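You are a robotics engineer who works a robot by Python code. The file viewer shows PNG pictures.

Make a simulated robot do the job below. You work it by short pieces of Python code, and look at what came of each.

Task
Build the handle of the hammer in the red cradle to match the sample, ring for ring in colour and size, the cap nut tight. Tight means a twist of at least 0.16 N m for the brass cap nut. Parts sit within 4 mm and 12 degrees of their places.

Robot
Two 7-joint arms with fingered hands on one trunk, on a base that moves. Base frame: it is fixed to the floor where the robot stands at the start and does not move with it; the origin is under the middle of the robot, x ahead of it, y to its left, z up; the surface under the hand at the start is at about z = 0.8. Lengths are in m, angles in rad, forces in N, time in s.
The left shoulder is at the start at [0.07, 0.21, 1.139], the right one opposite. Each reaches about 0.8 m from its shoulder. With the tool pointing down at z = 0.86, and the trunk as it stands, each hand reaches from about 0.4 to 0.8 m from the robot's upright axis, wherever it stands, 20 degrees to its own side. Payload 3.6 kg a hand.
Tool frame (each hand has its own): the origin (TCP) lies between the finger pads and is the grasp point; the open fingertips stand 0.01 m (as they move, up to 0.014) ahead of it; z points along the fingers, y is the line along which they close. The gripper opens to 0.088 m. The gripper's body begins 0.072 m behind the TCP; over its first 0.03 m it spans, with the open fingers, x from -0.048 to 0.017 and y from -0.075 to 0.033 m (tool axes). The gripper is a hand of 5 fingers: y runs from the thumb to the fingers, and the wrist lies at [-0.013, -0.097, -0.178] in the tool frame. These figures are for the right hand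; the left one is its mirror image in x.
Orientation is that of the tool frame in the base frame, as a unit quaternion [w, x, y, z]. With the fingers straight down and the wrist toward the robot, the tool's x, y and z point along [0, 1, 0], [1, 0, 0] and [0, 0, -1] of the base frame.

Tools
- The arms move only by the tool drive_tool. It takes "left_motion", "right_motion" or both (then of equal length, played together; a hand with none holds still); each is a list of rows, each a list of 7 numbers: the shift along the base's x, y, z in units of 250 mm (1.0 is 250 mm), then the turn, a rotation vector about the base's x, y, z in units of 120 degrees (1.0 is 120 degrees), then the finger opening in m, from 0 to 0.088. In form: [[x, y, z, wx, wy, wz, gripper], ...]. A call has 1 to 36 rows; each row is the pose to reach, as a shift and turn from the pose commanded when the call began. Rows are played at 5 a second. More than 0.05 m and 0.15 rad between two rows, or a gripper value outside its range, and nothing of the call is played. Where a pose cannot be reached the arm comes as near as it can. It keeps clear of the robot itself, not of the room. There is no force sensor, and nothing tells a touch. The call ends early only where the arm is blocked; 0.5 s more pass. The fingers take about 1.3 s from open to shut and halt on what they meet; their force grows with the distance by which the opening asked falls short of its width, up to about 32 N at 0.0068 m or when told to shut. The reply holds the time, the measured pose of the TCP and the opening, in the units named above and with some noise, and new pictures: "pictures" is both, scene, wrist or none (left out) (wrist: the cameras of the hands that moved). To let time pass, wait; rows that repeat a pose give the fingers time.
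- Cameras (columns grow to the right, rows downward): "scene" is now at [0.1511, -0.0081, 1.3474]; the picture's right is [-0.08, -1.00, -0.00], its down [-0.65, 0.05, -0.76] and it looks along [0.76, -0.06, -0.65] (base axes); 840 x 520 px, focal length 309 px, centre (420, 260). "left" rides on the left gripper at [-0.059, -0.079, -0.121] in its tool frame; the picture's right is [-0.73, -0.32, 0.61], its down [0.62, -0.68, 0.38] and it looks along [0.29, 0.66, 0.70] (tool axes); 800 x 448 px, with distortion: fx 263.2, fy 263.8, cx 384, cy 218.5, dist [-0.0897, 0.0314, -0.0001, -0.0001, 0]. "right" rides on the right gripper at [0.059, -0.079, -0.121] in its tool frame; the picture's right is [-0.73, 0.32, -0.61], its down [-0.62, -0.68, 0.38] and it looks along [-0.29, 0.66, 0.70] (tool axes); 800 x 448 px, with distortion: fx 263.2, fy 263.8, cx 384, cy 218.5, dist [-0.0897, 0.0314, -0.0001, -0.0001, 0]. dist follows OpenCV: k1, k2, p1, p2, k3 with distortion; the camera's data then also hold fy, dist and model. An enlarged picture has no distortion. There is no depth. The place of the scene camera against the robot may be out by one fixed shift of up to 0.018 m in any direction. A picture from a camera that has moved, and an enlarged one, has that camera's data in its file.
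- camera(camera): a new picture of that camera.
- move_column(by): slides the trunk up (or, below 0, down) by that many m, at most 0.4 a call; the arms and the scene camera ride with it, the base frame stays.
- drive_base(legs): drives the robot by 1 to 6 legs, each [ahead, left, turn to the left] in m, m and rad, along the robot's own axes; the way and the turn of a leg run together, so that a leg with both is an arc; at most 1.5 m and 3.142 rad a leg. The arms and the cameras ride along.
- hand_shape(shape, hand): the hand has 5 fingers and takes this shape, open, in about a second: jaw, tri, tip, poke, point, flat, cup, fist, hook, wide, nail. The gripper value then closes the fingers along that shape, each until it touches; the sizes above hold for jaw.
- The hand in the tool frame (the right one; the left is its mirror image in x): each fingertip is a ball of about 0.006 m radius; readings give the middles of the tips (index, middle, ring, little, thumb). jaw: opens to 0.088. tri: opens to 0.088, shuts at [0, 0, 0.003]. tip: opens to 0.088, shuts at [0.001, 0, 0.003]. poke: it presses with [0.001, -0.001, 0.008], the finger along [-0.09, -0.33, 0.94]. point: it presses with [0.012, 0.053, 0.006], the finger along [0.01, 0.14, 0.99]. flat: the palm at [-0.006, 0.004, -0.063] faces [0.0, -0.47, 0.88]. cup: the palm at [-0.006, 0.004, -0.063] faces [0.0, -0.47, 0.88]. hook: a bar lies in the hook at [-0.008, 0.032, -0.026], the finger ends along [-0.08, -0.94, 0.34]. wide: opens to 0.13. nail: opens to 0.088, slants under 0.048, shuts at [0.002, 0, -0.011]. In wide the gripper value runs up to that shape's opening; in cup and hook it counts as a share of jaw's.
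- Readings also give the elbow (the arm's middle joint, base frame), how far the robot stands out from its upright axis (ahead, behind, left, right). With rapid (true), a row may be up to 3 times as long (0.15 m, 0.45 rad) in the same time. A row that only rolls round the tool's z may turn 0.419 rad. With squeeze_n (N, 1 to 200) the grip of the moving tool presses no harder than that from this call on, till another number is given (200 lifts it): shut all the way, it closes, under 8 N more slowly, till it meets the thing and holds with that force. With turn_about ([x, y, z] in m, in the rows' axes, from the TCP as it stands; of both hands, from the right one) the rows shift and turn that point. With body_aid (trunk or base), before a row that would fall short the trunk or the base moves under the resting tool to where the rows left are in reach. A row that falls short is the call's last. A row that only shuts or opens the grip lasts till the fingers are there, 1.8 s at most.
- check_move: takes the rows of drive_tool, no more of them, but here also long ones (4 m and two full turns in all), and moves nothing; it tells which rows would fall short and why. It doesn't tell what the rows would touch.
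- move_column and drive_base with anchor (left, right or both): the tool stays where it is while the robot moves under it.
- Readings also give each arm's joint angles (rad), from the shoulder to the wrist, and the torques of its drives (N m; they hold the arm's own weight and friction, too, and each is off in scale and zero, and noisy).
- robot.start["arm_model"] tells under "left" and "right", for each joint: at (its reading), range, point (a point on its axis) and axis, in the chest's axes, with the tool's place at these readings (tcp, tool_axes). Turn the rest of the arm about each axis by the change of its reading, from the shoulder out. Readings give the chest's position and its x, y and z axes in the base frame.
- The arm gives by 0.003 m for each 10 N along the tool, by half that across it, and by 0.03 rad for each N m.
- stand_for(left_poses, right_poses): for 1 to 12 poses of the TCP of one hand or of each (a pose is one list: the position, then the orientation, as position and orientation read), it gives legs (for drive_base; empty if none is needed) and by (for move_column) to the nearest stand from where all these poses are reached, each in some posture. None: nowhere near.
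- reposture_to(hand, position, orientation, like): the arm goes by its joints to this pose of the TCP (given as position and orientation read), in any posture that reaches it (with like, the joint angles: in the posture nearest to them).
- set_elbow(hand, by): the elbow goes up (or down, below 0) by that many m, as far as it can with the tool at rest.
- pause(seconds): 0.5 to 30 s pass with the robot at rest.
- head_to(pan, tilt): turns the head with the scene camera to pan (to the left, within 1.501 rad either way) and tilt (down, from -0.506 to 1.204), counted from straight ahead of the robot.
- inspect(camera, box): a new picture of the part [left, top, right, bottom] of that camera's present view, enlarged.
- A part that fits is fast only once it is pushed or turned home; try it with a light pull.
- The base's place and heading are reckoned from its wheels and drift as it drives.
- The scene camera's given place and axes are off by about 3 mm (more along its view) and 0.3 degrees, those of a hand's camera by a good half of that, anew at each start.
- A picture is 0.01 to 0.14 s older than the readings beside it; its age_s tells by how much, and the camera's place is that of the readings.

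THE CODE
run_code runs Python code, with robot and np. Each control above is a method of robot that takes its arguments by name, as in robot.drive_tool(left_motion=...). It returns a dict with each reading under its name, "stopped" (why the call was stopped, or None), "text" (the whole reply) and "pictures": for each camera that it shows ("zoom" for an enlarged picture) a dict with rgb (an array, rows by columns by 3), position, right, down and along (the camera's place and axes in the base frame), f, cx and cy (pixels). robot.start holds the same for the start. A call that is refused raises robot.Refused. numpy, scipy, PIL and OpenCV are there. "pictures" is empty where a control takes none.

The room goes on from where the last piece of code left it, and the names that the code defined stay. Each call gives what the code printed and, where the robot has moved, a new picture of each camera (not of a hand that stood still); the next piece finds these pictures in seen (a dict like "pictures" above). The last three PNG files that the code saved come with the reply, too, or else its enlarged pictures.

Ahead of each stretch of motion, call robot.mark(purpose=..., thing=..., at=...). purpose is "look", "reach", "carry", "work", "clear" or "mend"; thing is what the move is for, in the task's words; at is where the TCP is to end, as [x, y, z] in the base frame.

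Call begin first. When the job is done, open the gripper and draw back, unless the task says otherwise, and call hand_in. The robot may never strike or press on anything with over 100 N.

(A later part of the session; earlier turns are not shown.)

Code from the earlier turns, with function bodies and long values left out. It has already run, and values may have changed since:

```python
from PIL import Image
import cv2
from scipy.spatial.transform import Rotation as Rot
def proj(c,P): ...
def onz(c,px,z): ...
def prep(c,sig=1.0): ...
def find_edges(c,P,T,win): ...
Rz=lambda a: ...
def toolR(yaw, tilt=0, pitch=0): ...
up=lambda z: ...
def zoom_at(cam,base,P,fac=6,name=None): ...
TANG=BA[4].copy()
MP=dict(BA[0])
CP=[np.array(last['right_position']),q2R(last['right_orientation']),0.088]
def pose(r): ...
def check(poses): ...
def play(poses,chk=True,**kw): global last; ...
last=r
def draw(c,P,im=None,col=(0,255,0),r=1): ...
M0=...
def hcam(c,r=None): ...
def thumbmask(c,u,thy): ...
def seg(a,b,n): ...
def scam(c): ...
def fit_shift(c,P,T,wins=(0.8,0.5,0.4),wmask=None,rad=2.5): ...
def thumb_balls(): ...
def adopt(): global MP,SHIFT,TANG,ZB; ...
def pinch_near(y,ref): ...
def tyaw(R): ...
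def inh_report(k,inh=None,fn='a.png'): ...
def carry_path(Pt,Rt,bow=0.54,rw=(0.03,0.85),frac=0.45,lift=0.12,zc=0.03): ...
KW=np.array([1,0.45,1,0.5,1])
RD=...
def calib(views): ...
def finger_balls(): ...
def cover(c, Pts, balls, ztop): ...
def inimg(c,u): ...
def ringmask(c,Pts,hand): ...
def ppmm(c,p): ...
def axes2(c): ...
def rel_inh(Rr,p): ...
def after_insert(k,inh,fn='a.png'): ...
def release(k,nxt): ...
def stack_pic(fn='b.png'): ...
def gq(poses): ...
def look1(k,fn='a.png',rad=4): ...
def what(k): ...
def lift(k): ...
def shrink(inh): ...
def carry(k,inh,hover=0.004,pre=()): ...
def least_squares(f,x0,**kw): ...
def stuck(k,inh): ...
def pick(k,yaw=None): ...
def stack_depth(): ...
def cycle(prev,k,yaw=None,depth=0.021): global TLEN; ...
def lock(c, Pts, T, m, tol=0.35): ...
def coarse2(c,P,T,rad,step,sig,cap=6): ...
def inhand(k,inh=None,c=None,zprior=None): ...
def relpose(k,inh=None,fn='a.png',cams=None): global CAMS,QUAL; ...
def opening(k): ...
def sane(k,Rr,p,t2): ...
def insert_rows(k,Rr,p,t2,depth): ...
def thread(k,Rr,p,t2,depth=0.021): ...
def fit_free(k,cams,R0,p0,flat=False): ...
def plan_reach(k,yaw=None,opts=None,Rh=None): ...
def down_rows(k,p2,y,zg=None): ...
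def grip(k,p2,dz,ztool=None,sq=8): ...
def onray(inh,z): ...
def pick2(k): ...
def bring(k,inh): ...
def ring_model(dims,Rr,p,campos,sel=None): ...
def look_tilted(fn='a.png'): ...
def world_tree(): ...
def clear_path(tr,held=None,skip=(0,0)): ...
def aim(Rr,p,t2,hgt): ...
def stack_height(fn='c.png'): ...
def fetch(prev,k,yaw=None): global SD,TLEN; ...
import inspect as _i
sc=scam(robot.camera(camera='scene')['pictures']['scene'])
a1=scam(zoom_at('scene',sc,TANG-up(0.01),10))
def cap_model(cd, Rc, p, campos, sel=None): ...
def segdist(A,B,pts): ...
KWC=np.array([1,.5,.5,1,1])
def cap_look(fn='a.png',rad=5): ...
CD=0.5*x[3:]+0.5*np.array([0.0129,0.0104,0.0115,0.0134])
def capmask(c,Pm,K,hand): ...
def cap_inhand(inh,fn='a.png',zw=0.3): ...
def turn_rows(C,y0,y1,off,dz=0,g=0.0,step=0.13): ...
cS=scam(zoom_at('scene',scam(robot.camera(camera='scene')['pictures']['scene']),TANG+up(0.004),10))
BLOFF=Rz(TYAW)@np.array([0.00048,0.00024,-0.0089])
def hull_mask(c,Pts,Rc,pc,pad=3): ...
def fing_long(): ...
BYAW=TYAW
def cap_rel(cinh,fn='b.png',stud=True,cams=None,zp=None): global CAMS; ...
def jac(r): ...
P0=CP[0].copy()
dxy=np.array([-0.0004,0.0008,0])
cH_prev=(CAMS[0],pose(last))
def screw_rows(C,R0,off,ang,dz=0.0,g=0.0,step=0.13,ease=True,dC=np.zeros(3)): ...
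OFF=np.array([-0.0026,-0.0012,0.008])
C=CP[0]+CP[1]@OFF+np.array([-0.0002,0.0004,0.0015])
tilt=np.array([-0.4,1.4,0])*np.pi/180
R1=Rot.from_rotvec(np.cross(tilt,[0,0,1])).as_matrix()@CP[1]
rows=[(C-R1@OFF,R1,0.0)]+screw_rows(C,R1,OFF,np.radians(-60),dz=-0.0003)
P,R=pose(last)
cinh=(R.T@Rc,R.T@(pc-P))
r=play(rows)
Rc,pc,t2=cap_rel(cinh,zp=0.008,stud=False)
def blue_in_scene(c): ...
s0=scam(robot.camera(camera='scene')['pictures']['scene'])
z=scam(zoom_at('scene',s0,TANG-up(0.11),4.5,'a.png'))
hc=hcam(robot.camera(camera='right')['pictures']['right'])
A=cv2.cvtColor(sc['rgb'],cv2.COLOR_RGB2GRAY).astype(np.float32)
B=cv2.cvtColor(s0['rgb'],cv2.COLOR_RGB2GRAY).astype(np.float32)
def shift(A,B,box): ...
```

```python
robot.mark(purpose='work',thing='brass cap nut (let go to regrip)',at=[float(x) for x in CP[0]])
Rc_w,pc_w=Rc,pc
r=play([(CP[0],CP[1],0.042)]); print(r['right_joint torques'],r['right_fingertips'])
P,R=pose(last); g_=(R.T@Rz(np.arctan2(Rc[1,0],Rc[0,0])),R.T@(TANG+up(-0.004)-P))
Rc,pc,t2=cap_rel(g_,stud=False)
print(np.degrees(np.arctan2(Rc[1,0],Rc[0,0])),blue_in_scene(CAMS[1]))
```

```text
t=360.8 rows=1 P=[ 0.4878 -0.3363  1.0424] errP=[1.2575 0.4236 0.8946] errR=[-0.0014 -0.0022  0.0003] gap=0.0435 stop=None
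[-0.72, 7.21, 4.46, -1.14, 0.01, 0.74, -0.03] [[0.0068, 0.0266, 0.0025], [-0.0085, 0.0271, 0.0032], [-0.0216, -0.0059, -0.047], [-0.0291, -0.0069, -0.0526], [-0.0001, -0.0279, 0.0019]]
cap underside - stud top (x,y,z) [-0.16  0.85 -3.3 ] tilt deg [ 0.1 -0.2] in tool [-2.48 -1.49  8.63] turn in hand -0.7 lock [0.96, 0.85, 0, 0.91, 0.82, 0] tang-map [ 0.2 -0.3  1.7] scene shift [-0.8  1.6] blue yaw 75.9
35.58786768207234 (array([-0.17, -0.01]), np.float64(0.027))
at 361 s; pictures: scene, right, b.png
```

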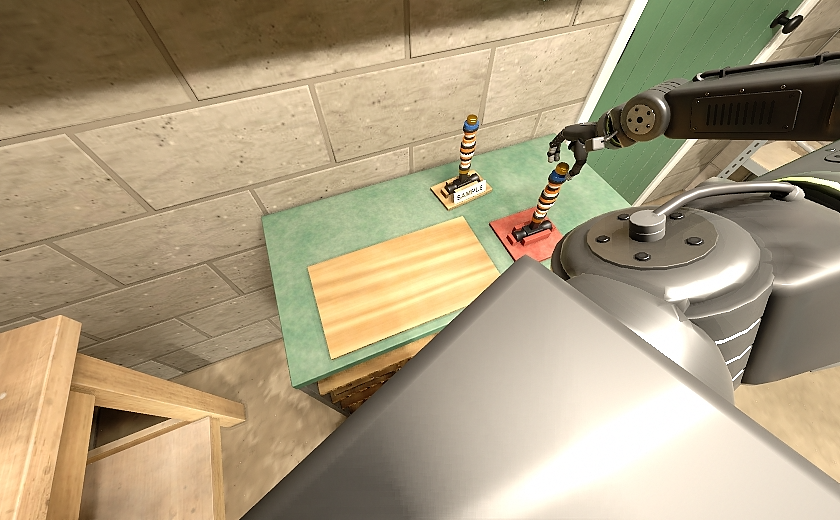

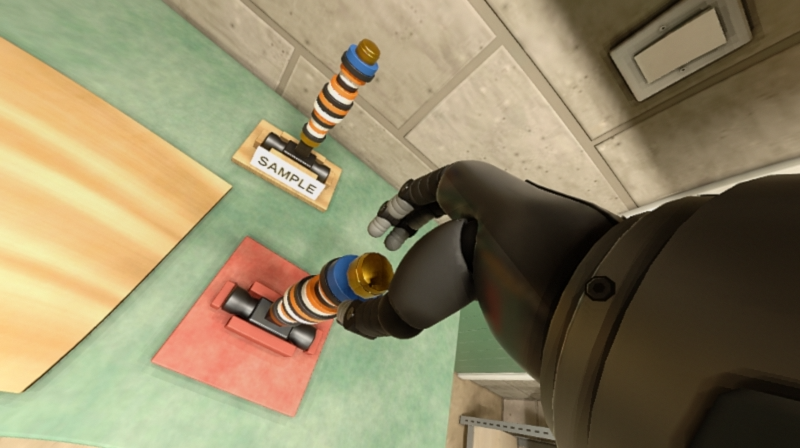

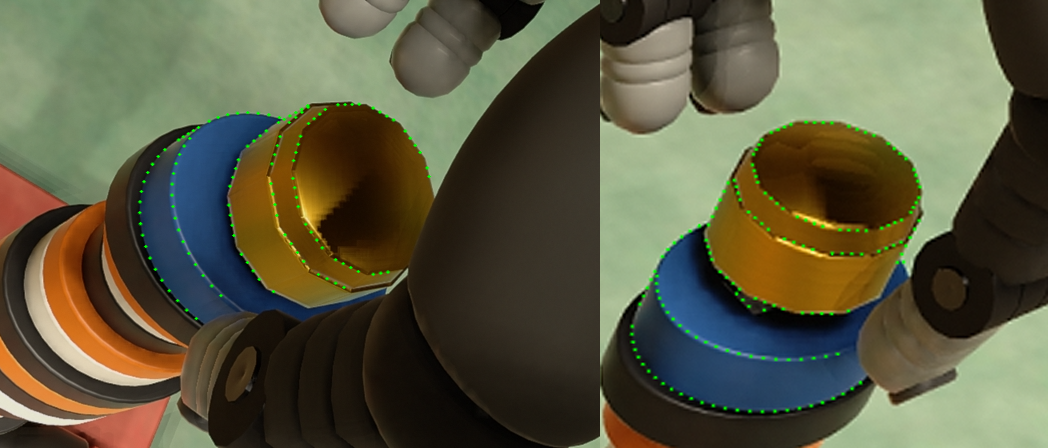

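```python
def cap_yaw(Rc): return np.arctan2(Rc[1,0],Rc[0,0])
def wind_rows(Pg,y1,g=0.042,step=0.26):
    y0=tyaw(CP[1]); y0=y0-2*np.pi if y0>np.radians(120) else y0
    n=max(1,int(np.ceil(abs(y1-y0)/step))); w=np.ones(n+1); w[0]=0.5; w[-1]=0.5; w=np.cumsum(w)/w.sum()
    E0=toolR(y0).T@CP[1]; rv=Rot.from_matrix(E0).as_rotvec()
    return [(CP[0]+(Pg-CP[0])*min(1,a*2),toolR(y0+(y1-y0)*a)@Rot.from_rotvec(rv*(1-a)).as_matrix(),g) for a in w]
Y0=(cap_yaw(Rc)+np.radians(15))%np.radians(30)+np.radians(30); print(np.degrees(Y0))
Pg=np.r_[TANG[:2]+[-0.0003,0.0002],TANG[2]-0.004+0.0098]+toolR(Y0)@np.array([0,0.0006,0])
rows=wind_rows(Pg,Y0,step=0.145)
print(check(rows+[(p_,r_,0.0) for p_,r_,_ in screw_rows(Pg,toolR(Y0),np.zeros(3),np.radians(-210),step=0.3,ease=False)]))
robot.mark(purpose='work',thing='brass cap nut (wind back to regrip)',at=[float(x) for x in Pg])
r=play(rows); print(r['right_joint angles'],r['right_joint torques'])
P,R=pose(last); g_=(R.T@Rz(cap_yaw(Rc)),R.T@(TANG+up(-0.004)-P))
Rc,pc,t2=cap_rel(g_,stud=False)
print(np.degrees(cap_yaw(Rc)),blue_in_scene(CAMS[1]))
```

```text
50.58786768207234
(True, 'every row is in reach')
t=363.4 rows=10 P=[ 0.4862 -0.3377  1.0413] errP=[0.3963 0.2843 0.1957] errR=[ 0.0038 -0.0013  0.0026] gap=0.0433 stop=None
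[1.606, 1.897, -1.861, 1.29, 2.306, -1.264, -1.581] [0.8, -0.67, 4.8, -0.07, 0.49, 0.11, -0.04]
cap underside - stud top (x,y,z) [-0.22  0.48 -3.19] tilt deg [0.4 0.4] in tool [ 1.25 -1.11  8.25] turn in hand 0.4 lock [0.88, 0.96, 0, 0.97, 0.77, 0] tang-map [-1.   0.4  0.9] scene shift [-1.2  0.3] blue yaw 76.7
36.025571628663734 (array([-0.71,  0.77]), np.float64(0.107))
at 363 s; pictures: scene, right, b.png
```

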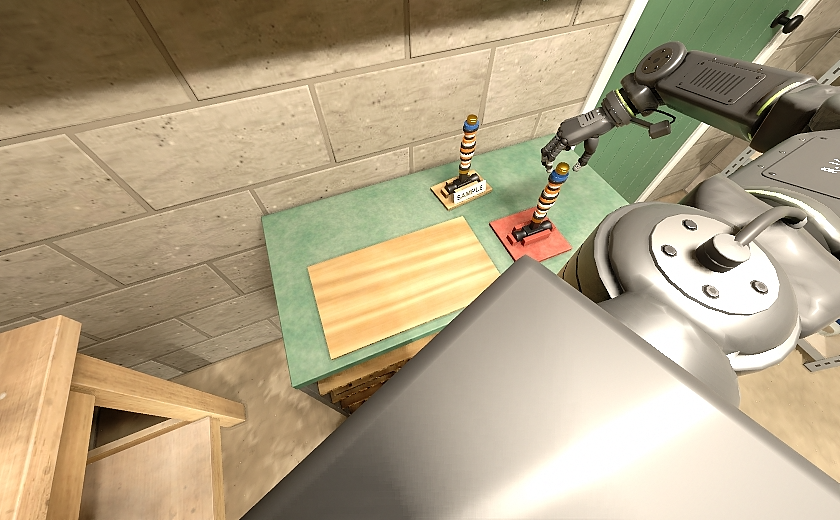

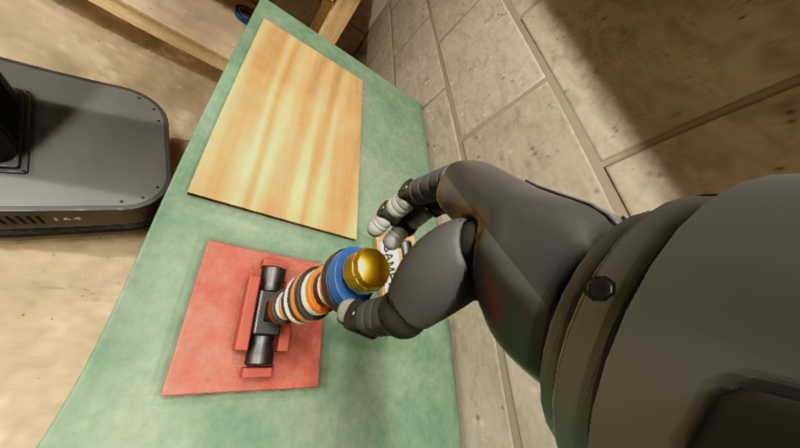

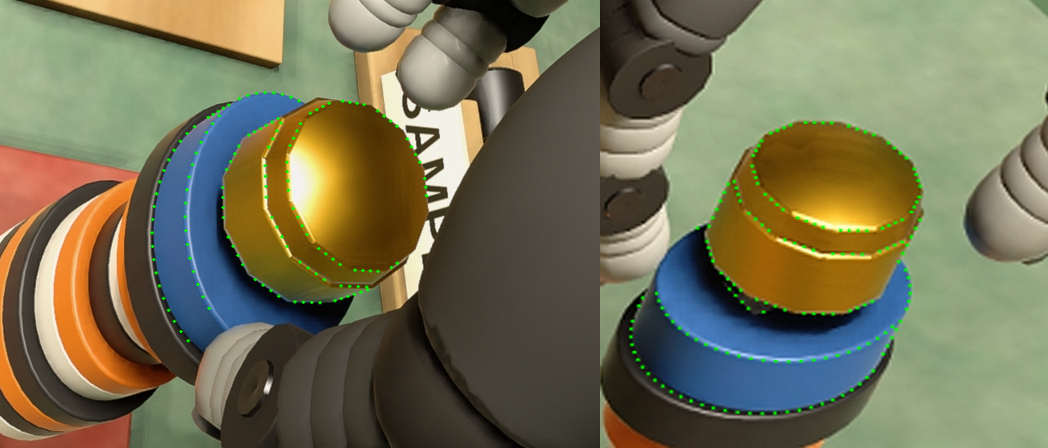

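```python
P,R=pose(last); cyaw0=cap_yaw(Rc); Rrel0=R.T@Rc
Pc=CP[0]+CP[1]@np.array([0.0003,-0.0003,-0.0007]); OFF=np.array([0.0002,-0.0004,0.0094])
robot.mark(purpose='work',thing='brass cap nut (screw clockwise)',at=[float(x) for x in Pc])
r=play([(Pc,CP[1],CP[2]),(Pc,CP[1],0.0)],squeeze_n=12); print(r['right_fingertips'],r['right_joint torques'])
cinh=cap_inhand((Rrel0,OFF),zw=1.0)
assert abs(cinh[1][0])<0.0022
OFF=np.r_[cinh[1][:2],0.0094]; C=np.r_[TANG[:2]+[-0.0001,0.0002],(CP[0]+CP[1]@OFF)[2]]; C0=CP[0]+CP[1]@OFF; print('axis cmd - stud',(C0-C)*1000)
rows=screw_rows(C0,CP[1],OFF,np.radians(-110),dz=-0.001,dC=C-C0,step=0.14)
r=play(rows); print(r['right_joint angles'],r['right_joint torques'],r['right_fingertips'])
Rc,pc,t2=cap_rel(cinh,stud=False)
print(np.degrees(cap_yaw(Rc)),blue_in_scene(CAMS[1]))
```

```text
t=365.3 rows=2 P=[ 0.4857 -0.3375  1.0413] errP=[ 0.3186  0.5256 -0.5043] errR=[0.0051 0.0024 0.0007] gap=0.0182 stop=None
[[0.0072, 0.0139, 0.003], [-0.0063, 0.0143, 0.003], [-0.0206, -0.0064, -0.0479], [-0.0292, -0.0069, -0.0534], [0.0002, -0.0169, 0.0022]] [1.15, 0.25, 4.7, -0.01, 0.44, 0.12, 0.0]
cap in tool [ 0.44 -0.16  9.17] axis in tool (deg) [-0.6  0.2] turn vs guess 0.3 lock 0.93 gap 0.0182
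axis cmd - stud [-0.6797  0.5745  0.    ]
t=369.0 rows=16 P=[ 0.4845 -0.3381  1.0417] errP=[-0.8297  0.7077  0.8957] errR=[ 0.0011 -0.0039  0.0046] gap=0.0166 stop=None
[1.126, 2.061, -1.602, 2.018, 0.834, -0.913, 1.508] [0.93, 4.63, 4.45, 0.8, 0.06, 0.4, 0.04] [[0.0079, 0.0145, 0.0029], [-0.0072, 0.0123, 0.0028], [-0.0217, -0.0027, -0.0559], [-0.0307, -0.0042, -0.0587], [-0.0003, -0.0161, 0.0022]]
code77:17: RuntimeWarning: Mean of empty slice.
  sc_=np.minimum(np.linalg.norm(a,axis=2),cap).mean(1); return D[(sc_-0.15*(D**2).sum(1)/sig**2).argmax()]
Traceback (most recent call last):
  File "code130", line 10, in <module>
    Rc,pc,t2=cap_rel(cinh,stud=False)
             ~~~~~~~^^^^^^^^^^^^^^^^^
  File "code122", line 23, in cap_rel
    off[id(c)]=coarse2(c,Pb[m],T[m],4*ppm,max(1,ppm/5),3*ppm)/ppm/1000
               ~~~~~~~^^^^^^^^^^^^^^^^^^^^^^^^^^^^^^^^^^^^^^^
  File "code77", line 17, in coarse2
    sc_=np.minimum(np.linalg.norm(a,axis=2),cap).mean(1); return D[(sc_-0.15*(D**2).sum(1)/sig**2).argmax()]
                                                                   ~~~~~~~~~~~~~~~~~~~~~~~~~~~~~~~~~~~~~~^^
ValueError: attempt to get argmax of an empty sequence
at 369 s; pictures: scene, right, a.png
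```

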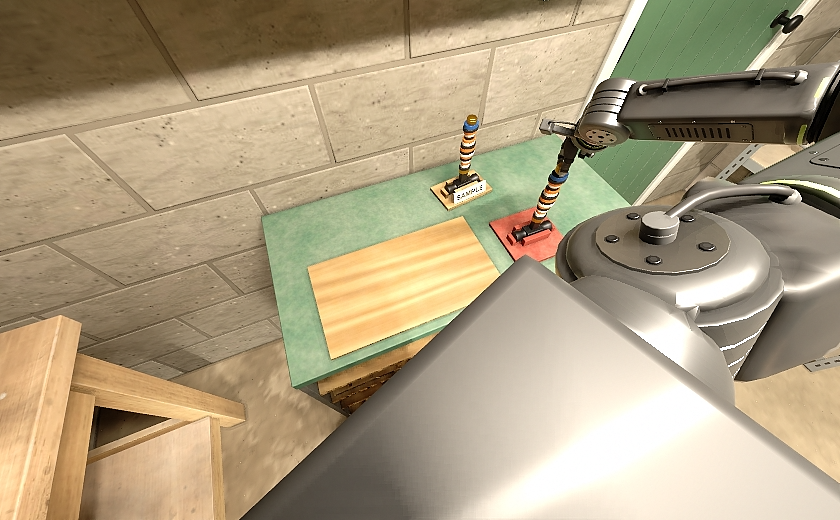

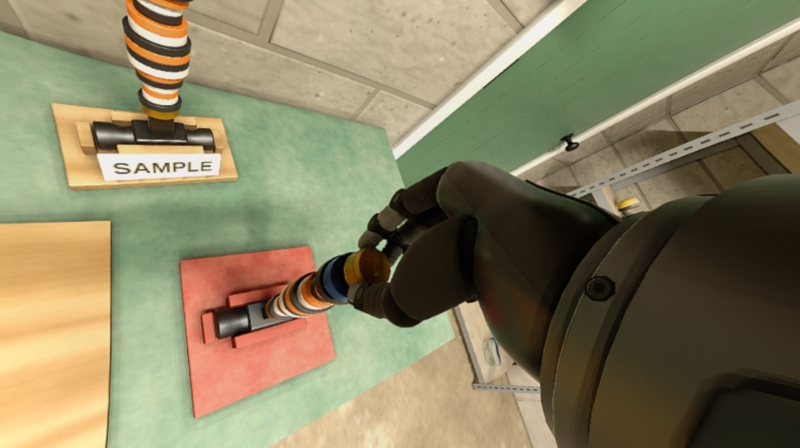

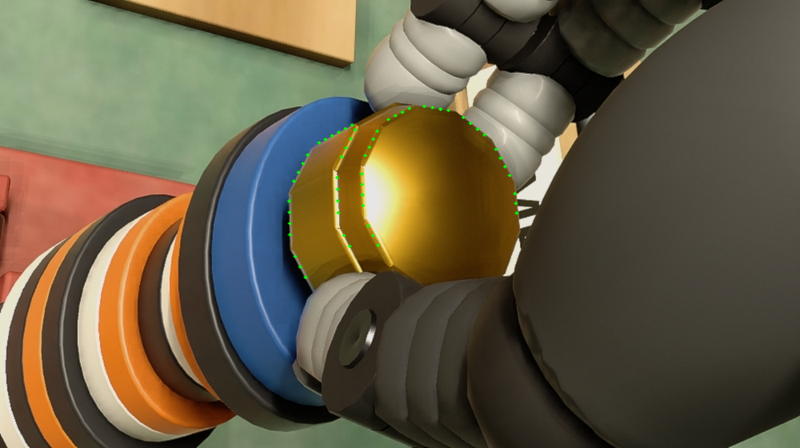

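```python
def brighten(im):
    g=np.log(np.clip(np.percentile(im,90),20,200)/255); return (255*(im/255.)**min(1,np.log(0.65)/g*0.85)).astype(np.uint8)
def cap_hand(cinh,gap0,fn='b.png',c=None):
    # cap and blue ring on one axis, in the hand camera only
    P,R=pose(last); p0=P+R@cinh[1]; y0=cap_yaw(R@cinh[0]); thy=last['right_fingertips'][4][1]
    c=c or hcam(zoom_at('right',hcam(robot.camera(camera='right')['pictures']['right']),p0-up(0.002),5)); ppm=ppmm(c,p0)
    c=dict(c); c['rgb']=brighten(c['rgb']); [c.pop(k_) for k_ in list(c) if k_ not in ('rgb','position','right','down','along','f','cx','cy','fy','dist','model')]
    B0=np.r_[BLOFF[:2],0]+CB
    occl=lambda Pts:inimg(c,proj(c,Pts))*cover(c,Pts,fing_long(),0)*thumbmask(c,proj(c,Pts),thy)
    Pm,T,sel,K=cap_model(CD,Rz(y0),p0,c['position']); m=capmask(c,Pm,K,True)>0
    D=coarse2(c,Pm[m],T[m],3*ppm,max(1,ppm/5),2.5*ppm); p1=onz(c,proj(c,p0)[0]+D,p0[2])[0]; out=[]
    for dy in np.radians([0,10,-10]):
      for dg in (0,-0.0012,0.0012):
        x=np.r_[p1,y0+dy,gap0+dg]
        for w in (0.9,0.6,0.45,0.4):
            Pm,T,sel,K=cap_model(CD,Rz(x[3]),x[:3],c['position']); e,n,st=find_edges(c,Pm,T,w*ppm); wt=np.sqrt(np.clip(st/20,0,1))*KWC[K]*capmask(c,Pm,K,True)
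            Pb,Tb,selb,kb=ring_model(RD['BL'],Rz(BYAW+0.015),x[:3]+B0-up(x[4]),c['position']); e2,n2,st2=find_edges(c,Pb,Tb,w*ppm); wt2=np.sqrt(np.clip(st2/20,0,1))*KW[kb]*(kb!=3)*occl(Pb)*hull_mask(c,Pb,Rz(x[3]),x[:3])*0.7
            s=least_squares(lambda y:np.r_[((proj(c,cap_model(CD,Rz(y[3]),y[:3],c['position'],sel)[0])-e)*n).sum(1)*wt/ppm,((proj(c,ring_model(RD['BL'],Rz(BYAW+0.015),y[:3]+B0-up(y[4]),c['position'],selb)[0])-e2)*n2).sum(1)*wt2/ppm,1.0*(y[2]-p0[2])/0.001],x,loss='soft_l1',f_scale=0.1,x_scale=[1e-3]*3+[.05,1e-3]); x=s.x
        q=(lock(c,Pm,T,wt>0),lock(c,Pb,Tb,wt2>0)); out.append((s.cost/((wt**2).sum()+(wt2**2).sum())-0.01*sum(q),x,q,np.vstack([Pm[wt>0],Pb[wt2>0]])))
    _,x,q,pts=min(out,key=lambda o:o[0]); dy=(x[3]-y0+np.pi/12)%(np.pi/6)-np.pi/12
    print('cap in tool',np.round(R.T@(x[:3]-P)*1000,2),'gap over blue',round(x[4]*1000,2),'lag behind hand (deg, mod 30)',round(np.degrees(dy),1),'lock',q,'cap-TANG',np.round((x[:3]-TANG)*1000,1))
    if fn: Image.fromarray(draw(c,pts)).save(fn)
    return (R.T@Rz(y0+dy),R.T@(x[:3]-P)),x[4]
CB=-np.array([-0.0002,0.0005,0])
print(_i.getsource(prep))
cinh2,gp=cap_hand(cinh,0.0048)
z=scam(zoom_at('scene',scam(robot.camera(camera='scene')['pictures']['scene']),TANG-up(0.005),10,'c')); print(blue_in_scene(z))
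```

```text
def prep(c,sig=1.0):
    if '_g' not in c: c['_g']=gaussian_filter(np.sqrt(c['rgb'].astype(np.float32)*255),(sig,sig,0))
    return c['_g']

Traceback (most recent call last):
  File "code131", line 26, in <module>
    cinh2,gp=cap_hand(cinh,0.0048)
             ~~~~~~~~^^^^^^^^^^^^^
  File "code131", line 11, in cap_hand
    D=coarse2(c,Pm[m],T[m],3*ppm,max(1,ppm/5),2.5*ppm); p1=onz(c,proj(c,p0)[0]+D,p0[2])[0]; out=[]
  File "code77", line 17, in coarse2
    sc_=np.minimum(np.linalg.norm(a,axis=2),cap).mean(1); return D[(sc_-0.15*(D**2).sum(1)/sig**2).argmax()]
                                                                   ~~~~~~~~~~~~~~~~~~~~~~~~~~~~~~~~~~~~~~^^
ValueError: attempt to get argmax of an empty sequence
at 369 s; pictures: 1167_zoom.png
```

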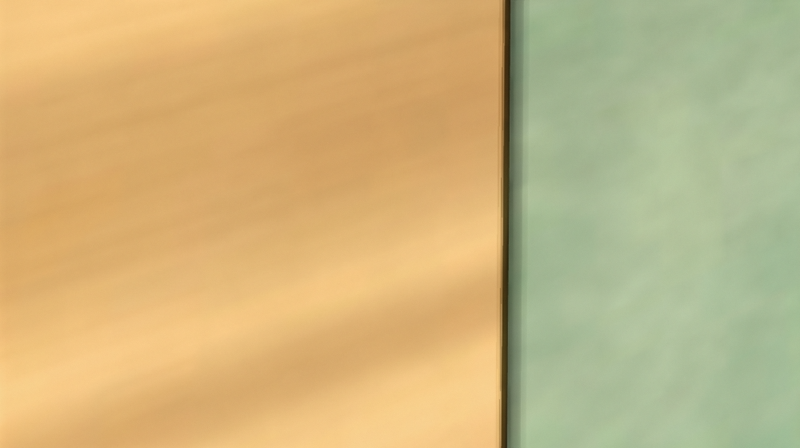

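```python
P,R=pose(last); print(P,R,cinh)
c0=robot.camera(camera='right')['pictures']['right']; print({k_:v for k_,v in c0.items() if k_!='rgb'})
c1=hcam(c0); print({k_:v for k_,v in c1.items() if k_!='rgb'}); print(proj(c1,P+R@cinh[1]),proj(c0,P+R@cinh[1]))
```

```text
[ 0.4845 -0.3381  1.0417] [[ 0.8585  0.5128  0.0039]
 [ 0.5128 -0.8585  0.0011]
 [ 0.0039  0.0011 -1.    ]] (array([[-0.2492,  0.9684, -0.0103],
       [ 0.9684,  0.2493,  0.0032],
       [ 0.0056, -0.0091, -0.9999]]), array([ 0.0004, -0.0002,  0.0092]))
{'position': array([ 0.4949, -0.24  ,  1.1611]), 'right': array([-0.4605, -0.6483,  0.6064]), 'down': array([-0.8831,  0.2656, -0.3867]), 'along': array([ 0.0896, -0.7135, -0.6949]), 'f': 263.2, 'cx': 384.0, 'cy': 218.5, 'fy': 263.8, 'dist': array([-0.0897,  0.0314, -0.0001, -0.0001,  0.    ]), 'model': 'radial', 'age_s': 0.05}
{'position': array([0.7308, 0.1997, 0.0118]), 'right': array([-0.4584, -0.6509,  0.6051]), 'down': array([-0.8842,  0.2649, -0.3849]), 'along': array([ 0.0902, -0.7115, -0.6969]), 'f': 263.2, 'cx': 384.0, 'cy': 218.5, 'fy': 263.8, 'dist': array([-0.0897,  0.0314, -0.0001, -0.0001,  0.    ]), 'model': 'radial', 'age_s': 0.05}
[[-2364.8123  1028.3877]] [[367.4931 272.7293]]
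at 369 s; pictures: none, as the robot has not moved
```

```python
cprev,(Pp,Rp)=cH_prev
C0=Rp.T@(cprev['position']-Pp)-M0.T@MP['right'][:3]; print(C0)
import types
used=set()
def names(co):
    s=set(co.co_names)
    for k_ in co.co_consts:
        if isinstance(k_,types.CodeType): s|=names(k_)
    return s
seenf=set(); todo=['cap_rel','cap_hand','cap_inhand','play','clear_path','sols','check','path','gq','screw_rows','wind_rows','stack_pic','jac','blue_in_scene']
while todo:
    n=todo.pop()
    if n in seenf: continue
    seenf.add(n); f=globals().get(n)
    if isinstance(f,types.FunctionType) and f.__globals__ is globals(): todo+=[m for m in names(f.__code__) if m in globals()]
    else: used.add(n)
print(sorted(used))
cinh2,gp=cap_hand(cinh,0.0048)
z=scam(zoom_at('scene',scam(robot.camera(camera='scene')['pictures']['scene']),TANG-up(0.005),10,'c')); print(blue_in_scene(z))
```

```text
[ 0.059 -0.079 -0.121]
['A0', 'AM', 'AX0', 'BA', 'BLOFF', 'BYAW', 'C0', 'CAMS', 'CB', 'CD', 'CP', 'DIM', 'Dq', 'HI', 'Image', 'KW', 'KWC', 'LO', 'LOG', 'M0', 'MP', 'NE', 'PT0', 'RD', 'Rot', 'SA', 'SAMPLE', 'SHIFT', 'SW', 'SZ', 'Sh', 'T', 'TANG', 'TD', 'TH', 'THY0', 'TPOLYn', 'TYAW', 'W0', 'WA', 'WT', 'Z', 'cKDTree', 'c_', 'cv2', 'done', 'gaussian_filter', 'last', 'map_coordinates', 'np', 'q4s', 'r_', 'robot', 'so', 'vids', 'x']
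cap in tool [0.56 0.07 8.83] gap over blue 5.06 lag behind hand (deg, mod 30) 5.5 lock (0.96, 0.75) cap-TANG [-0.7  0.8 -2.4]
(array([-0.07,  0.22]), np.float64(0.005))
at 369 s; pictures: b.png, c.png
```

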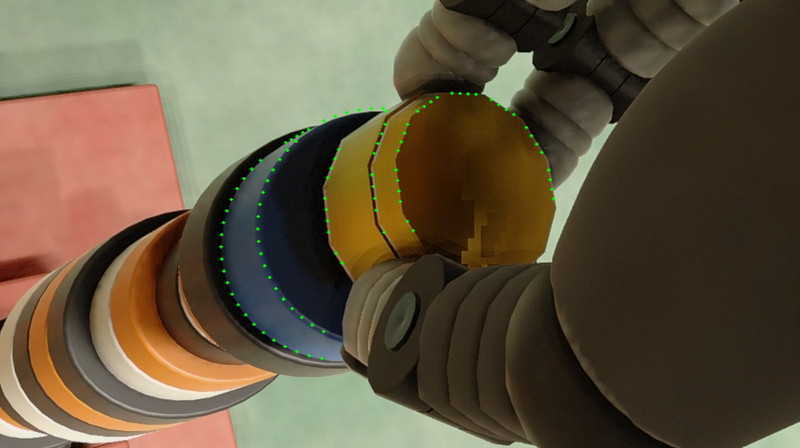

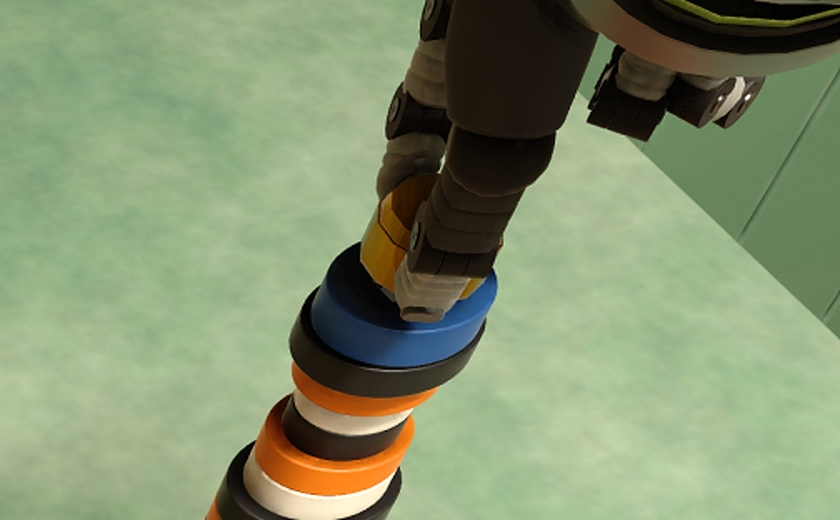

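```python
def cap_scene(yaw,h0,fn='c.png',c=None,mask=None):
    c=c or scam(zoom_at('scene',scam(robot.camera(camera='scene')['pictures']['scene']),TANG+up(0.0),12)); ppm=ppmm(c,TANG)
    occl=lambda Pts:inimg(c,proj(c,Pts))*cover(c,Pts,fing_long(),0)*cover(c,Pts,[(b,r_+0.0008) for b,r_ in thumb_balls()],0)
    pc0=TANG+np.array([-0.0002,0.0005,h0])
    Pb,Tb,sel,kb=ring_model(RD['BL'],Rz(BYAW+0.015),TANG+BLOFF,c['position']); mb=(kb!=3)*occl(Pb)*hull_mask(c,Pb,Rz(yaw),pc0,8); db,eb=fit_shift(c,Pb,Tb,wmask=mb,rad=3)
    Pm,T,sel,K=cap_model(CD,Rz(yaw),pc0+db,c['position']); m=occl(Pm-db)*KWC[K]; dc,ec=fit_shift(c,Pm,T,wmask=m,rad=2.5)
    u=proj(c,pc0+db+dc)[0]; zs=np.arange(-0.005,0.005,0.00005); uu=proj(c,pc0+db+np.outer(zs,[0,0,1])); i=np.linalg.norm(uu-u,axis=1).argmin()
    print('cap underside vs stud top',round((h0+zs[i])*1000,2),'gap over blue',round((h0+zs[i]-BLOFF[2])*1000,2),'side',round(np.linalg.norm(uu[i]-u)/ppm,2),'lock',lock(c,Pm+db+dc,T,m>0),lock(c,Pb+db,Tb,mb>0),'handle top shift',np.round(axes2(c).T@db*1000,2))
    if fn: Image.fromarray(draw(c,np.vstack([(Pm+db+dc)[m>0],(Pb+db)[mb>0]]),r=0.7)).save(fn)
    return h0+zs[i]
P,R=pose(last)
h=cap_scene(cap_yaw(R@cinh2[0]),-0.004)
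```

```text
cap underside vs stud top -3.85 gap over blue 5.05 side 0.25 lock 0.97 0.96 handle top shift [-0.01  0.2 ]
at 369 s; pictures: c.png
```

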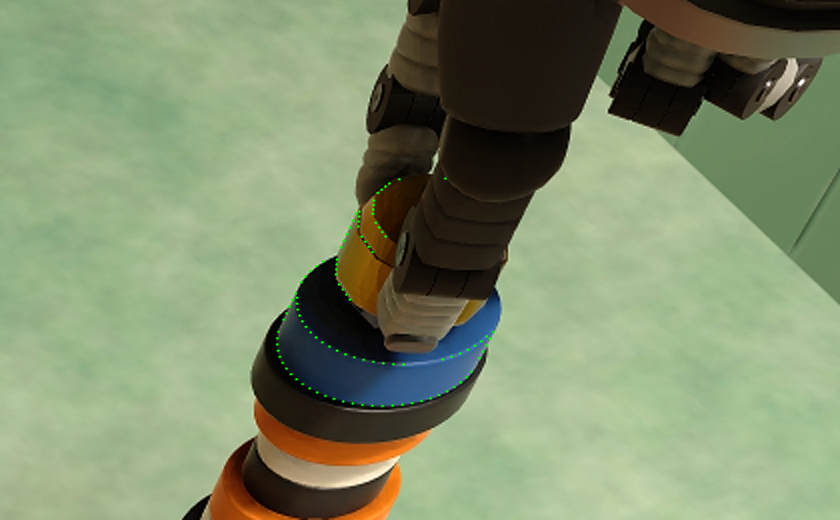

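```python
Cax=CP[0]+CP[1]@OFF
rows=screw_rows(Cax,CP[1],OFF,np.radians(-100),dz=-0.0006,step=0.14)
robot.mark(purpose='work',thing='brass cap nut (screw clockwise)',at=[float(x) for x in rows[-1][0]])
r=play(rows); print(r['right_joint angles'],r['right_joint torques'],r['right_fingertips'],r['right_elbow'])
cinh3,gp=cap_hand(cinh2,0.0045)
P,R=pose(last); h=cap_scene(cap_yaw(R@cinh3[0]),-0.0045)
```

```text
t=372.6 rows=15 P=[ 0.4859 -0.3384  1.0399] errP=[ 0.5808 -0.3032 -0.3043] errR=[0.0006 0.0044 0.0005] gap=0.0166 stop=None
[-0.501, 2.047, -0.353, 1.477, 1.916, -1.398, 2.716] [7.92, 12.5, 2.28, -3.62, -0.08, -0.06, -0.01] [[0.0079, 0.0145, 0.0029], [-0.0078, 0.0112, 0.0032], [-0.0217, -0.0027, -0.0559], [-0.0307, -0.0042, -0.0587], [-0.0001, -0.0166, 0.0028]] [0.3524, -0.2179, 1.4034]
cap in tool [ 1.42 -0.23  8.44] gap over blue 4.09 lag behind hand (deg, mod 30) -1.7 lock (0.98, 0.9) cap-TANG [ 0.9 -1.  -3.9]
cap underside vs stud top -4.2 gap over blue 4.7 side 0.27 lock 0.42 0.81 handle top shift [-0.89 -0.86]
at 373 s; pictures: scene, right, b.png, c.png
```

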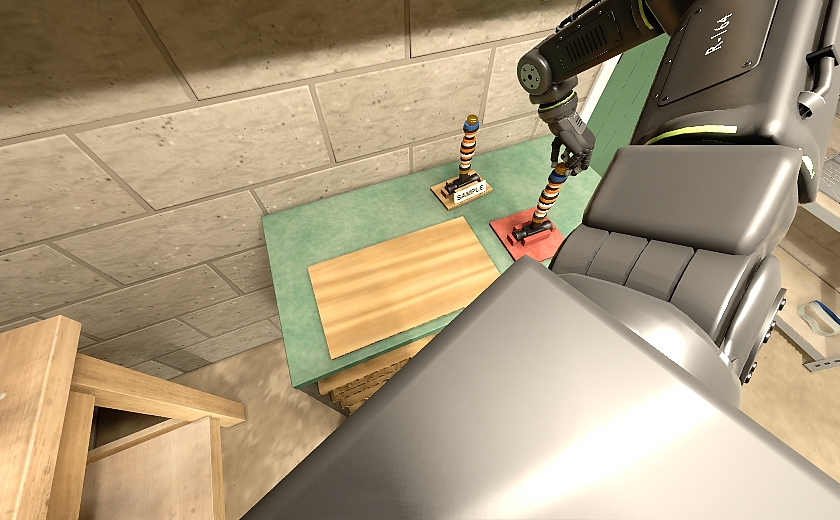

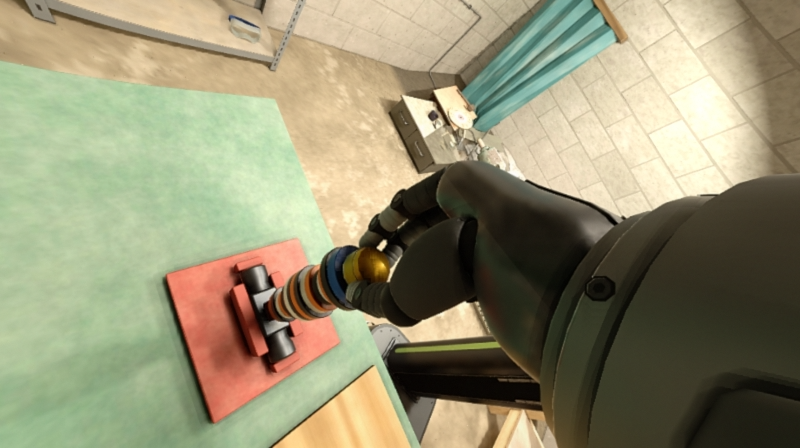

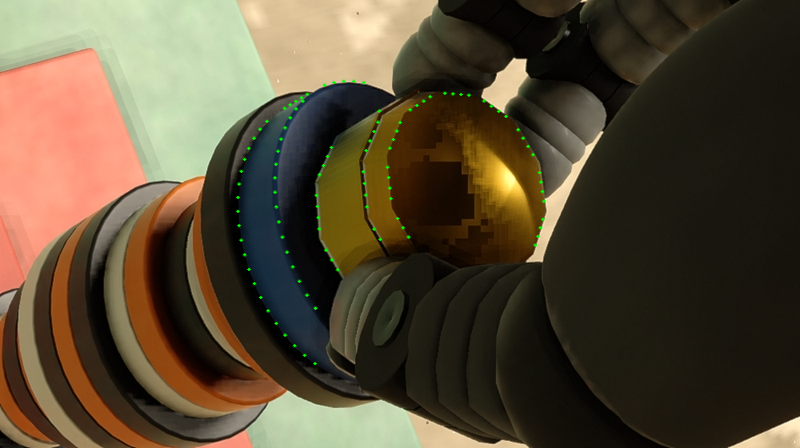

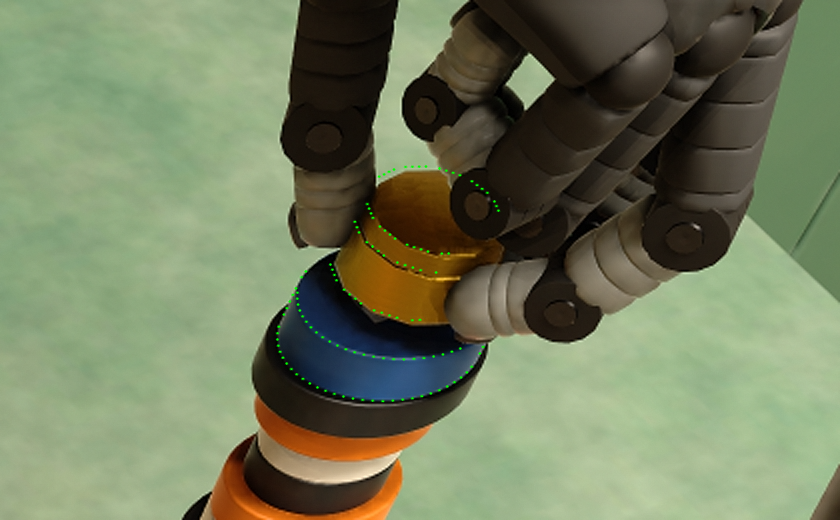

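```python
def wind_rows(Pg,y1,g=0.045,step=0.27):
    y0=tyaw(CP[1]); y0=y0-2*np.pi if y0>np.radians(120) else y0
    n=max(1,int(np.ceil((abs(y1-y0)-0.2)/step))); ys=np.r_[y0+0.1,np.linspace(y0+0.1,y1-0.1,n+1)[1:],y1]
    return [(CP[0],CP[1],g)]+[(Pg,toolR(y),g) for y in ys]
P,R=pose(last); cy=cap_yaw(R@cinh3[0]); Y0=(cy+np.radians(15-25))%np.radians(30)+np.radians(25); print('flats at',np.degrees(Y0))
Y0=min(Y0,np.radians(52))
AXIS=TANG[:2]+np.array([-0.0003,0.0002])
Pg=np.r_[AXIS,TANG[2]-0.0047+0.0102]+toolR(Y0)@np.array([0,0.0003,0])
rows=wind_rows(Pg,Y0); print(len(rows),check(rows+[(p_,r_,0.0) for p_,r_,_ in screw_rows(Pg,toolR(Y0),np.zeros(3),np.radians(-205),step=0.3,ease=False)]))
robot.mark(purpose='work',thing='brass cap nut (wind back to regrip)',at=[float(x) for x in Pg])
r=play(rows); print(r['right_joint angles'],r['right_joint torques'])
P,R=pose(last); g_=(R.T@Rz(cy),R.T@(TANG+up(-0.0047)-P))
Rc,pc,t2=cap_rel(g_,stud=False); print(np.degrees(cap_yaw(Rc)))
h=cap_scene(cap_yaw(Rc),-0.0047)
```

```text
flats at 54.935613352300244
16 (False, 'right hand would fall short: row 14, 15, 16, 17, 18 (row 14: joint 5, 6 at its end (1 is at the shoulder); short by 0.002 m and 2.251 rad; another posture of the arm reaches the last pose; with body_aid the robot looks for a place from which the rows are in reach)')
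Traceback (most recent call last):
  File "code136", line 11, in <module>
    r=play(rows); print(r['right_joint angles'],r['right_joint torques'])
  File "code27", line 41, in play
    if not ok: raise RuntimeError(t)
               ^^^^^^^^^^^^^^^^^^^^^
RuntimeError: right hand would fall short: row 14, 15, 16 (row 14: joint 5, 6 at its end (1 is at the shoulder); short by 0.002 m and 2.251 rad; another posture of the arm reaches the last pose; with body_aid the robot looks for a place from which the rows are in reach)
at 373 s; pictures: scene
```

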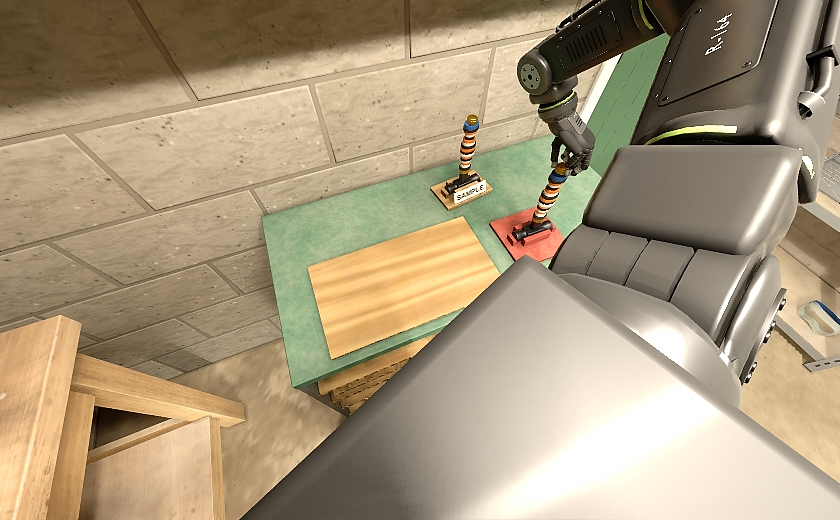

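```python
def rows_from(P0,R0,poses):
    out=[]; prev=np.zeros(3)
    for P,R,g in poses:
        v=Rot.from_matrix(R@R0.T).as_rotvec(); a=np.linalg.norm(v)
        if a>1e-6: v=min([v,v-2*np.pi*v/a],key=lambda q:np.linalg.norm(q-prev))
        prev=v; out.append(list((P-P0)/0.25)+list(v/np.radians(120))+[g])
    return out
for y in (52,45,25):
    rows=wind_rows(Pg,np.radians(y)); print(y,len(rows),check(rows),check(rows+[(p_,r_,0.0) for p_,r_,_ in screw_rows(Pg,toolR(np.radians(y)),np.zeros(3),np.radians(-150-y),step=0.3,ease=False)]))
print(np.round(rows_from(CP[0],CP[1],wind_rows(Pg,np.radians(52))),3))
```

```text
52 16 (True, 'every row is in reach') (True, 'every row is in reach')
45 16 (True, 'every row is in reach') (True, 'every row is in reach')
25 15 (True, 'every row is in reach') (True, 'every row is in reach')
[[ 0.     0.     0.     0.     0.     0.     0.045]
 [ 0.001 -0.     0.002  0.     0.     0.048  0.045]
 [ 0.001 -0.     0.002  0.     0.     0.176  0.045]
 [ 0.001 -0.     0.002  0.     0.     0.304  0.045]
 [ 0.001 -0.     0.002  0.     0.     0.432  0.045]
 [ 0.001 -0.     0.002  0.     0.     0.56   0.045]
 [ 0.001 -0.     0.002  0.     0.     0.689  0.045]
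 [ 0.001 -0.     0.002  0.     0.     0.817  0.045]
 [ 0.001 -0.     0.002  0.     0.     0.945  0.045]
 [ 0.001 -0.     0.002  0.     0.     1.073  0.045]
 [ 0.001 -0.     0.002  0.     0.     1.201  0.045]
 [ 0.001 -0.     0.002  0.     0.     1.329  0.045]
 [ 0.001 -0.     0.002  0.     0.     1.458  0.045]
 [ 0.001 -0.     0.002  0.     0.     1.586  0.045]
 [ 0.001 -0.     0.002  0.     0.     1.714  0.045]
 [ 0.001 -0.     0.002  0.     0.     1.762  0.045]]
at 373 s; pictures: scene
```

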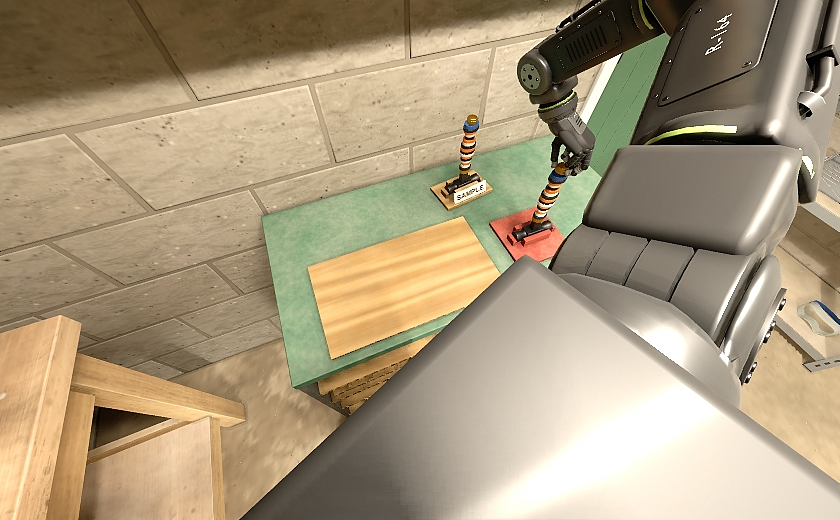

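```python
rows=wind_rows(Pg,Y0,g=0.046,step=0.24)
robot.mark(purpose='work',thing='brass cap nut (wind back to regrip)',at=[float(x) for x in Pg])
r=play(rows); print(r['right_joint angles'],r['right_joint torques'])
P,R=pose(last); g_=(R.T@Rz(cy),R.T@(TANG+up(-0.0047)-P))
Rc,pc,t2=cap_rel(g_,stud=False); print(np.degrees(cap_yaw(Rc)))
h=cap_scene(cap_yaw(Rc),-0.0047)
```

```text
t=378.0 rows=18 P=[ 0.4844 -0.3389  1.041 ] errP=[-1.2074 -0.6885  0.1957] errR=[-0.0019  0.0007 -0.003 ] gap=0.0459 stop=None
[0.641, 1.887, -1.34, 1.288, -0.339, 1.108, 1.274] [1.9, 12.2, 3.81, -2.94, 0.42, 0.37, -0.02]
cap underside - stud top (x,y,z) [-0.23  0.48 -4.  ] tilt deg [0.7 0.5] in tool [ 0.86 -0.42  8.76] turn in hand -0.1 lock [0.94, 0.87, 0, 0.95, 0.73, 0] tang-map [-2.  -0.6  0.9] scene shift [-2.6  0. ] blue yaw 75.5
-170.19724572916564
cap underside vs stud top -3.75 gap over blue 5.15 side 0.16 lock 0.61 0.85 handle top shift [-0.23  0.44]
at 378 s; pictures: scene, right, b.png, c.png
```

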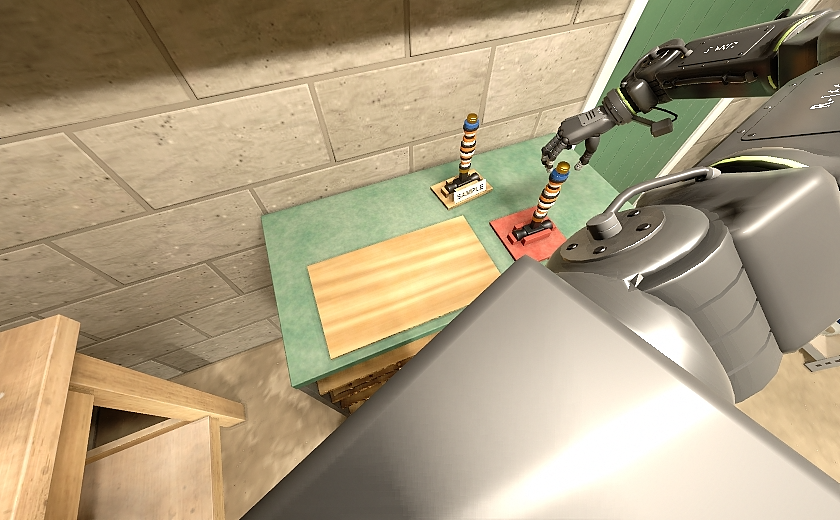

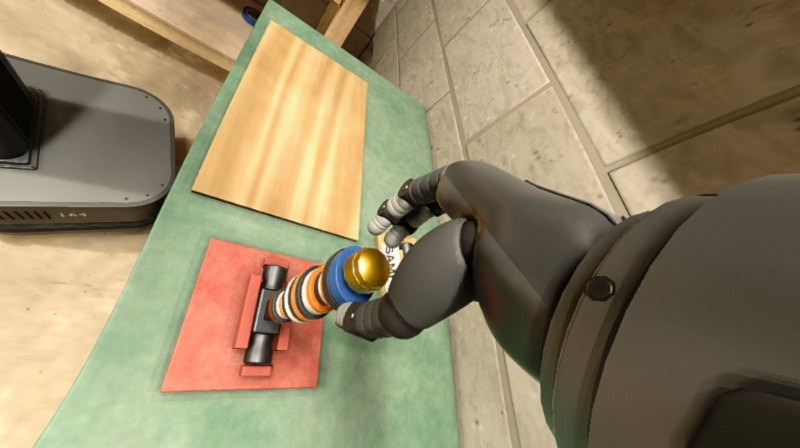

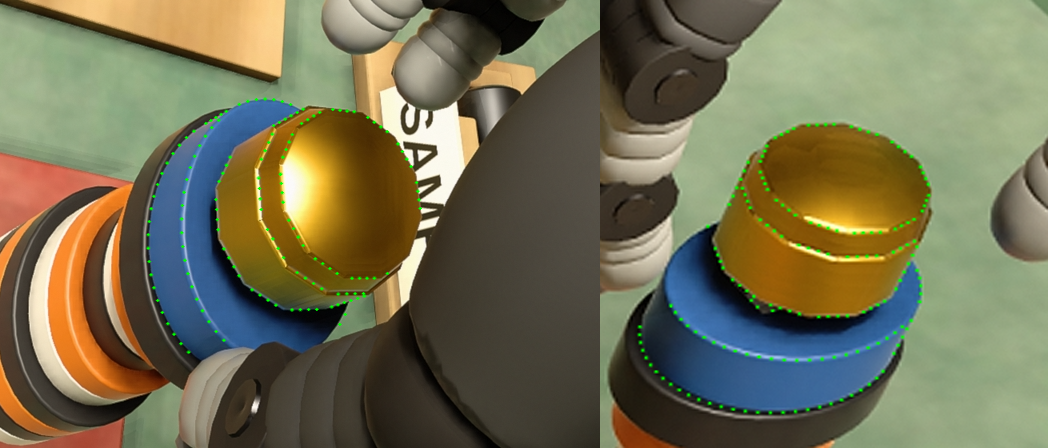

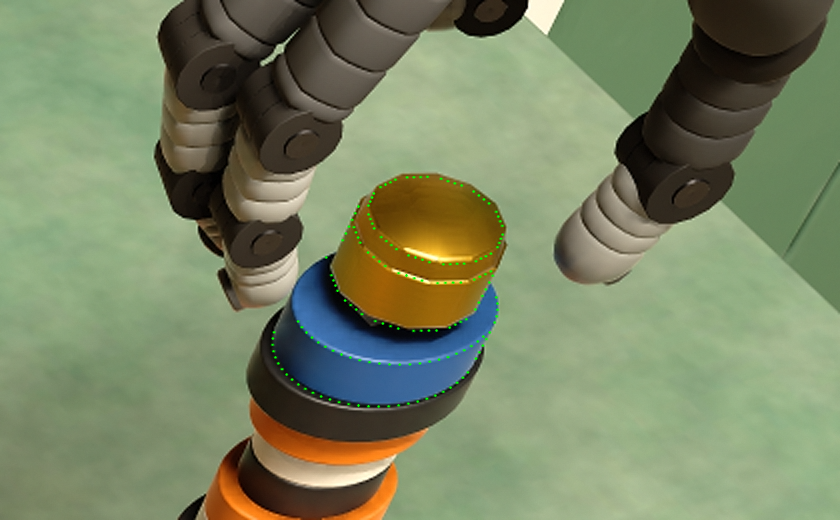

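```python
PITCH=0.0015
def grip_cap(Rc,pc,sq=12,zt=0.0094):
    P,R=pose(last); o=R.T@(pc-P); o=np.r_[o[:2]+np.array([-0.45,0.6])*0.5*((P[2]-(TANG[2]+(pc-t2)[2]))-o[2]),(o[2]+P[2]-(TANG[2]+(pc-t2)[2]))/2]
    d=np.array([(o[0]-0.0003)*0.7,(o[1]+0.0003)*0.7,(o[2]-zt)*0.8]); print('cap in tool',np.round(o*1000,2),'settle',np.round(d*1000,2))
    Pc=CP[0]+CP[1]@d if np.abs(d).max()>0.0005 else CP[0].copy()
    robot.mark(purpose='work',thing='brass cap nut (screw clockwise)',at=[float(x) for x in Pc])
    r=play(([(Pc,CP[1],CP[2])] if np.abs(d).max()>0.0005 else [])+[(Pc,CP[1],0.0)],squeeze_n=sq); print(r['right_fingertips'][:2],r['right_fingertips'][4],r['right_joint torques'])
    inh=cap_inhand((R.T@Rc,np.array([0.0003,-0.0003,zt])),zw=1.0); assert abs(inh[1][0])<0.0022
    return inh
def turn(inh,deg,first=False,step=0.145,**kw):
    off=np.r_[np.clip(inh[1][:2],-0.001,0.001),0.0094]; Cs=CP[0]+CP[1]@off; dC=np.r_[AXIS-Cs[:2],0]
    rows=screw_rows(Cs,CP[1],off,np.radians(-deg),dz=-PITCH*deg/360,dC=dC,step=step)
    r=play(rows,**kw); print(r['right_joint angles'],r['right_joint torques'],r['right_fingertips'][:2],r['right_fingertips'][4]); return r
for d_ in (100,150,200,210):
    print(d_,check([(p_,r_,0.046) for p_,r_,_ in screw_rows(CP[0],CP[1],np.zeros(3),np.radians(-d_),step=0.145)]))
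cinh=grip_cap(Rc,pc)
turn(cinh,100)
cinh2,gp=cap_hand(cinh,0.0045)
```

```text
100 (True, 'every row is in reach')
150 (True, 'every row is in reach')
200 (True, 'every row is in reach')
210 (True, 'every row is in reach')
cap in tool [ 0.65 -0.14  9.23] settle [ 0.24  0.11 -0.14]
t=379.7 rows=1 P=[ 0.4841 -0.3389  1.0406] errP=[-1.5074 -0.6885 -0.2043] errR=[-0.0019  0.0007 -0.003 ] gap=0.0179 stop=None
[[0.0066, 0.0133, 0.003], [-0.0073, 0.0137, 0.0031]] [0.0, -0.0173, 0.0022] [3.04, 13.29, 3.66, -3.24, 0.48, 0.03, -0.07]
cap in tool [0.33 0.52 9.21] axis in tool (deg) [-1.1 -0. ] turn vs guess 0.6 lock 0.98 gap 0.0179
t=383.2 rows=15 P=[ 0.4849 -0.3379  1.0397] errP=[ 0.0646  0.3818 -0.6877] errR=[ 0.0037  0.0014 -0.001 ] gap=0.0177 stop=None
[0.044, 2.236, -1.127, 1.998, 0.377, -0.325, 2.29] [2.81, 12.87, 1.73, -2.2, 0.06, -0.09, 0.01] [[0.0067, 0.0127, 0.0024], [-0.0073, 0.0137, 0.0031]] [-0.0004, -0.0164, 0.0018]
cap in tool [-0.25  0.36  9.06] gap over blue 4.47 lag behind hand (deg, mod 30) 3.7 lock (0.96, 0.82) cap-TANG [-0.8  0.3 -4.7]
at 383 s; pictures: scene, right, a.png, b.png
```

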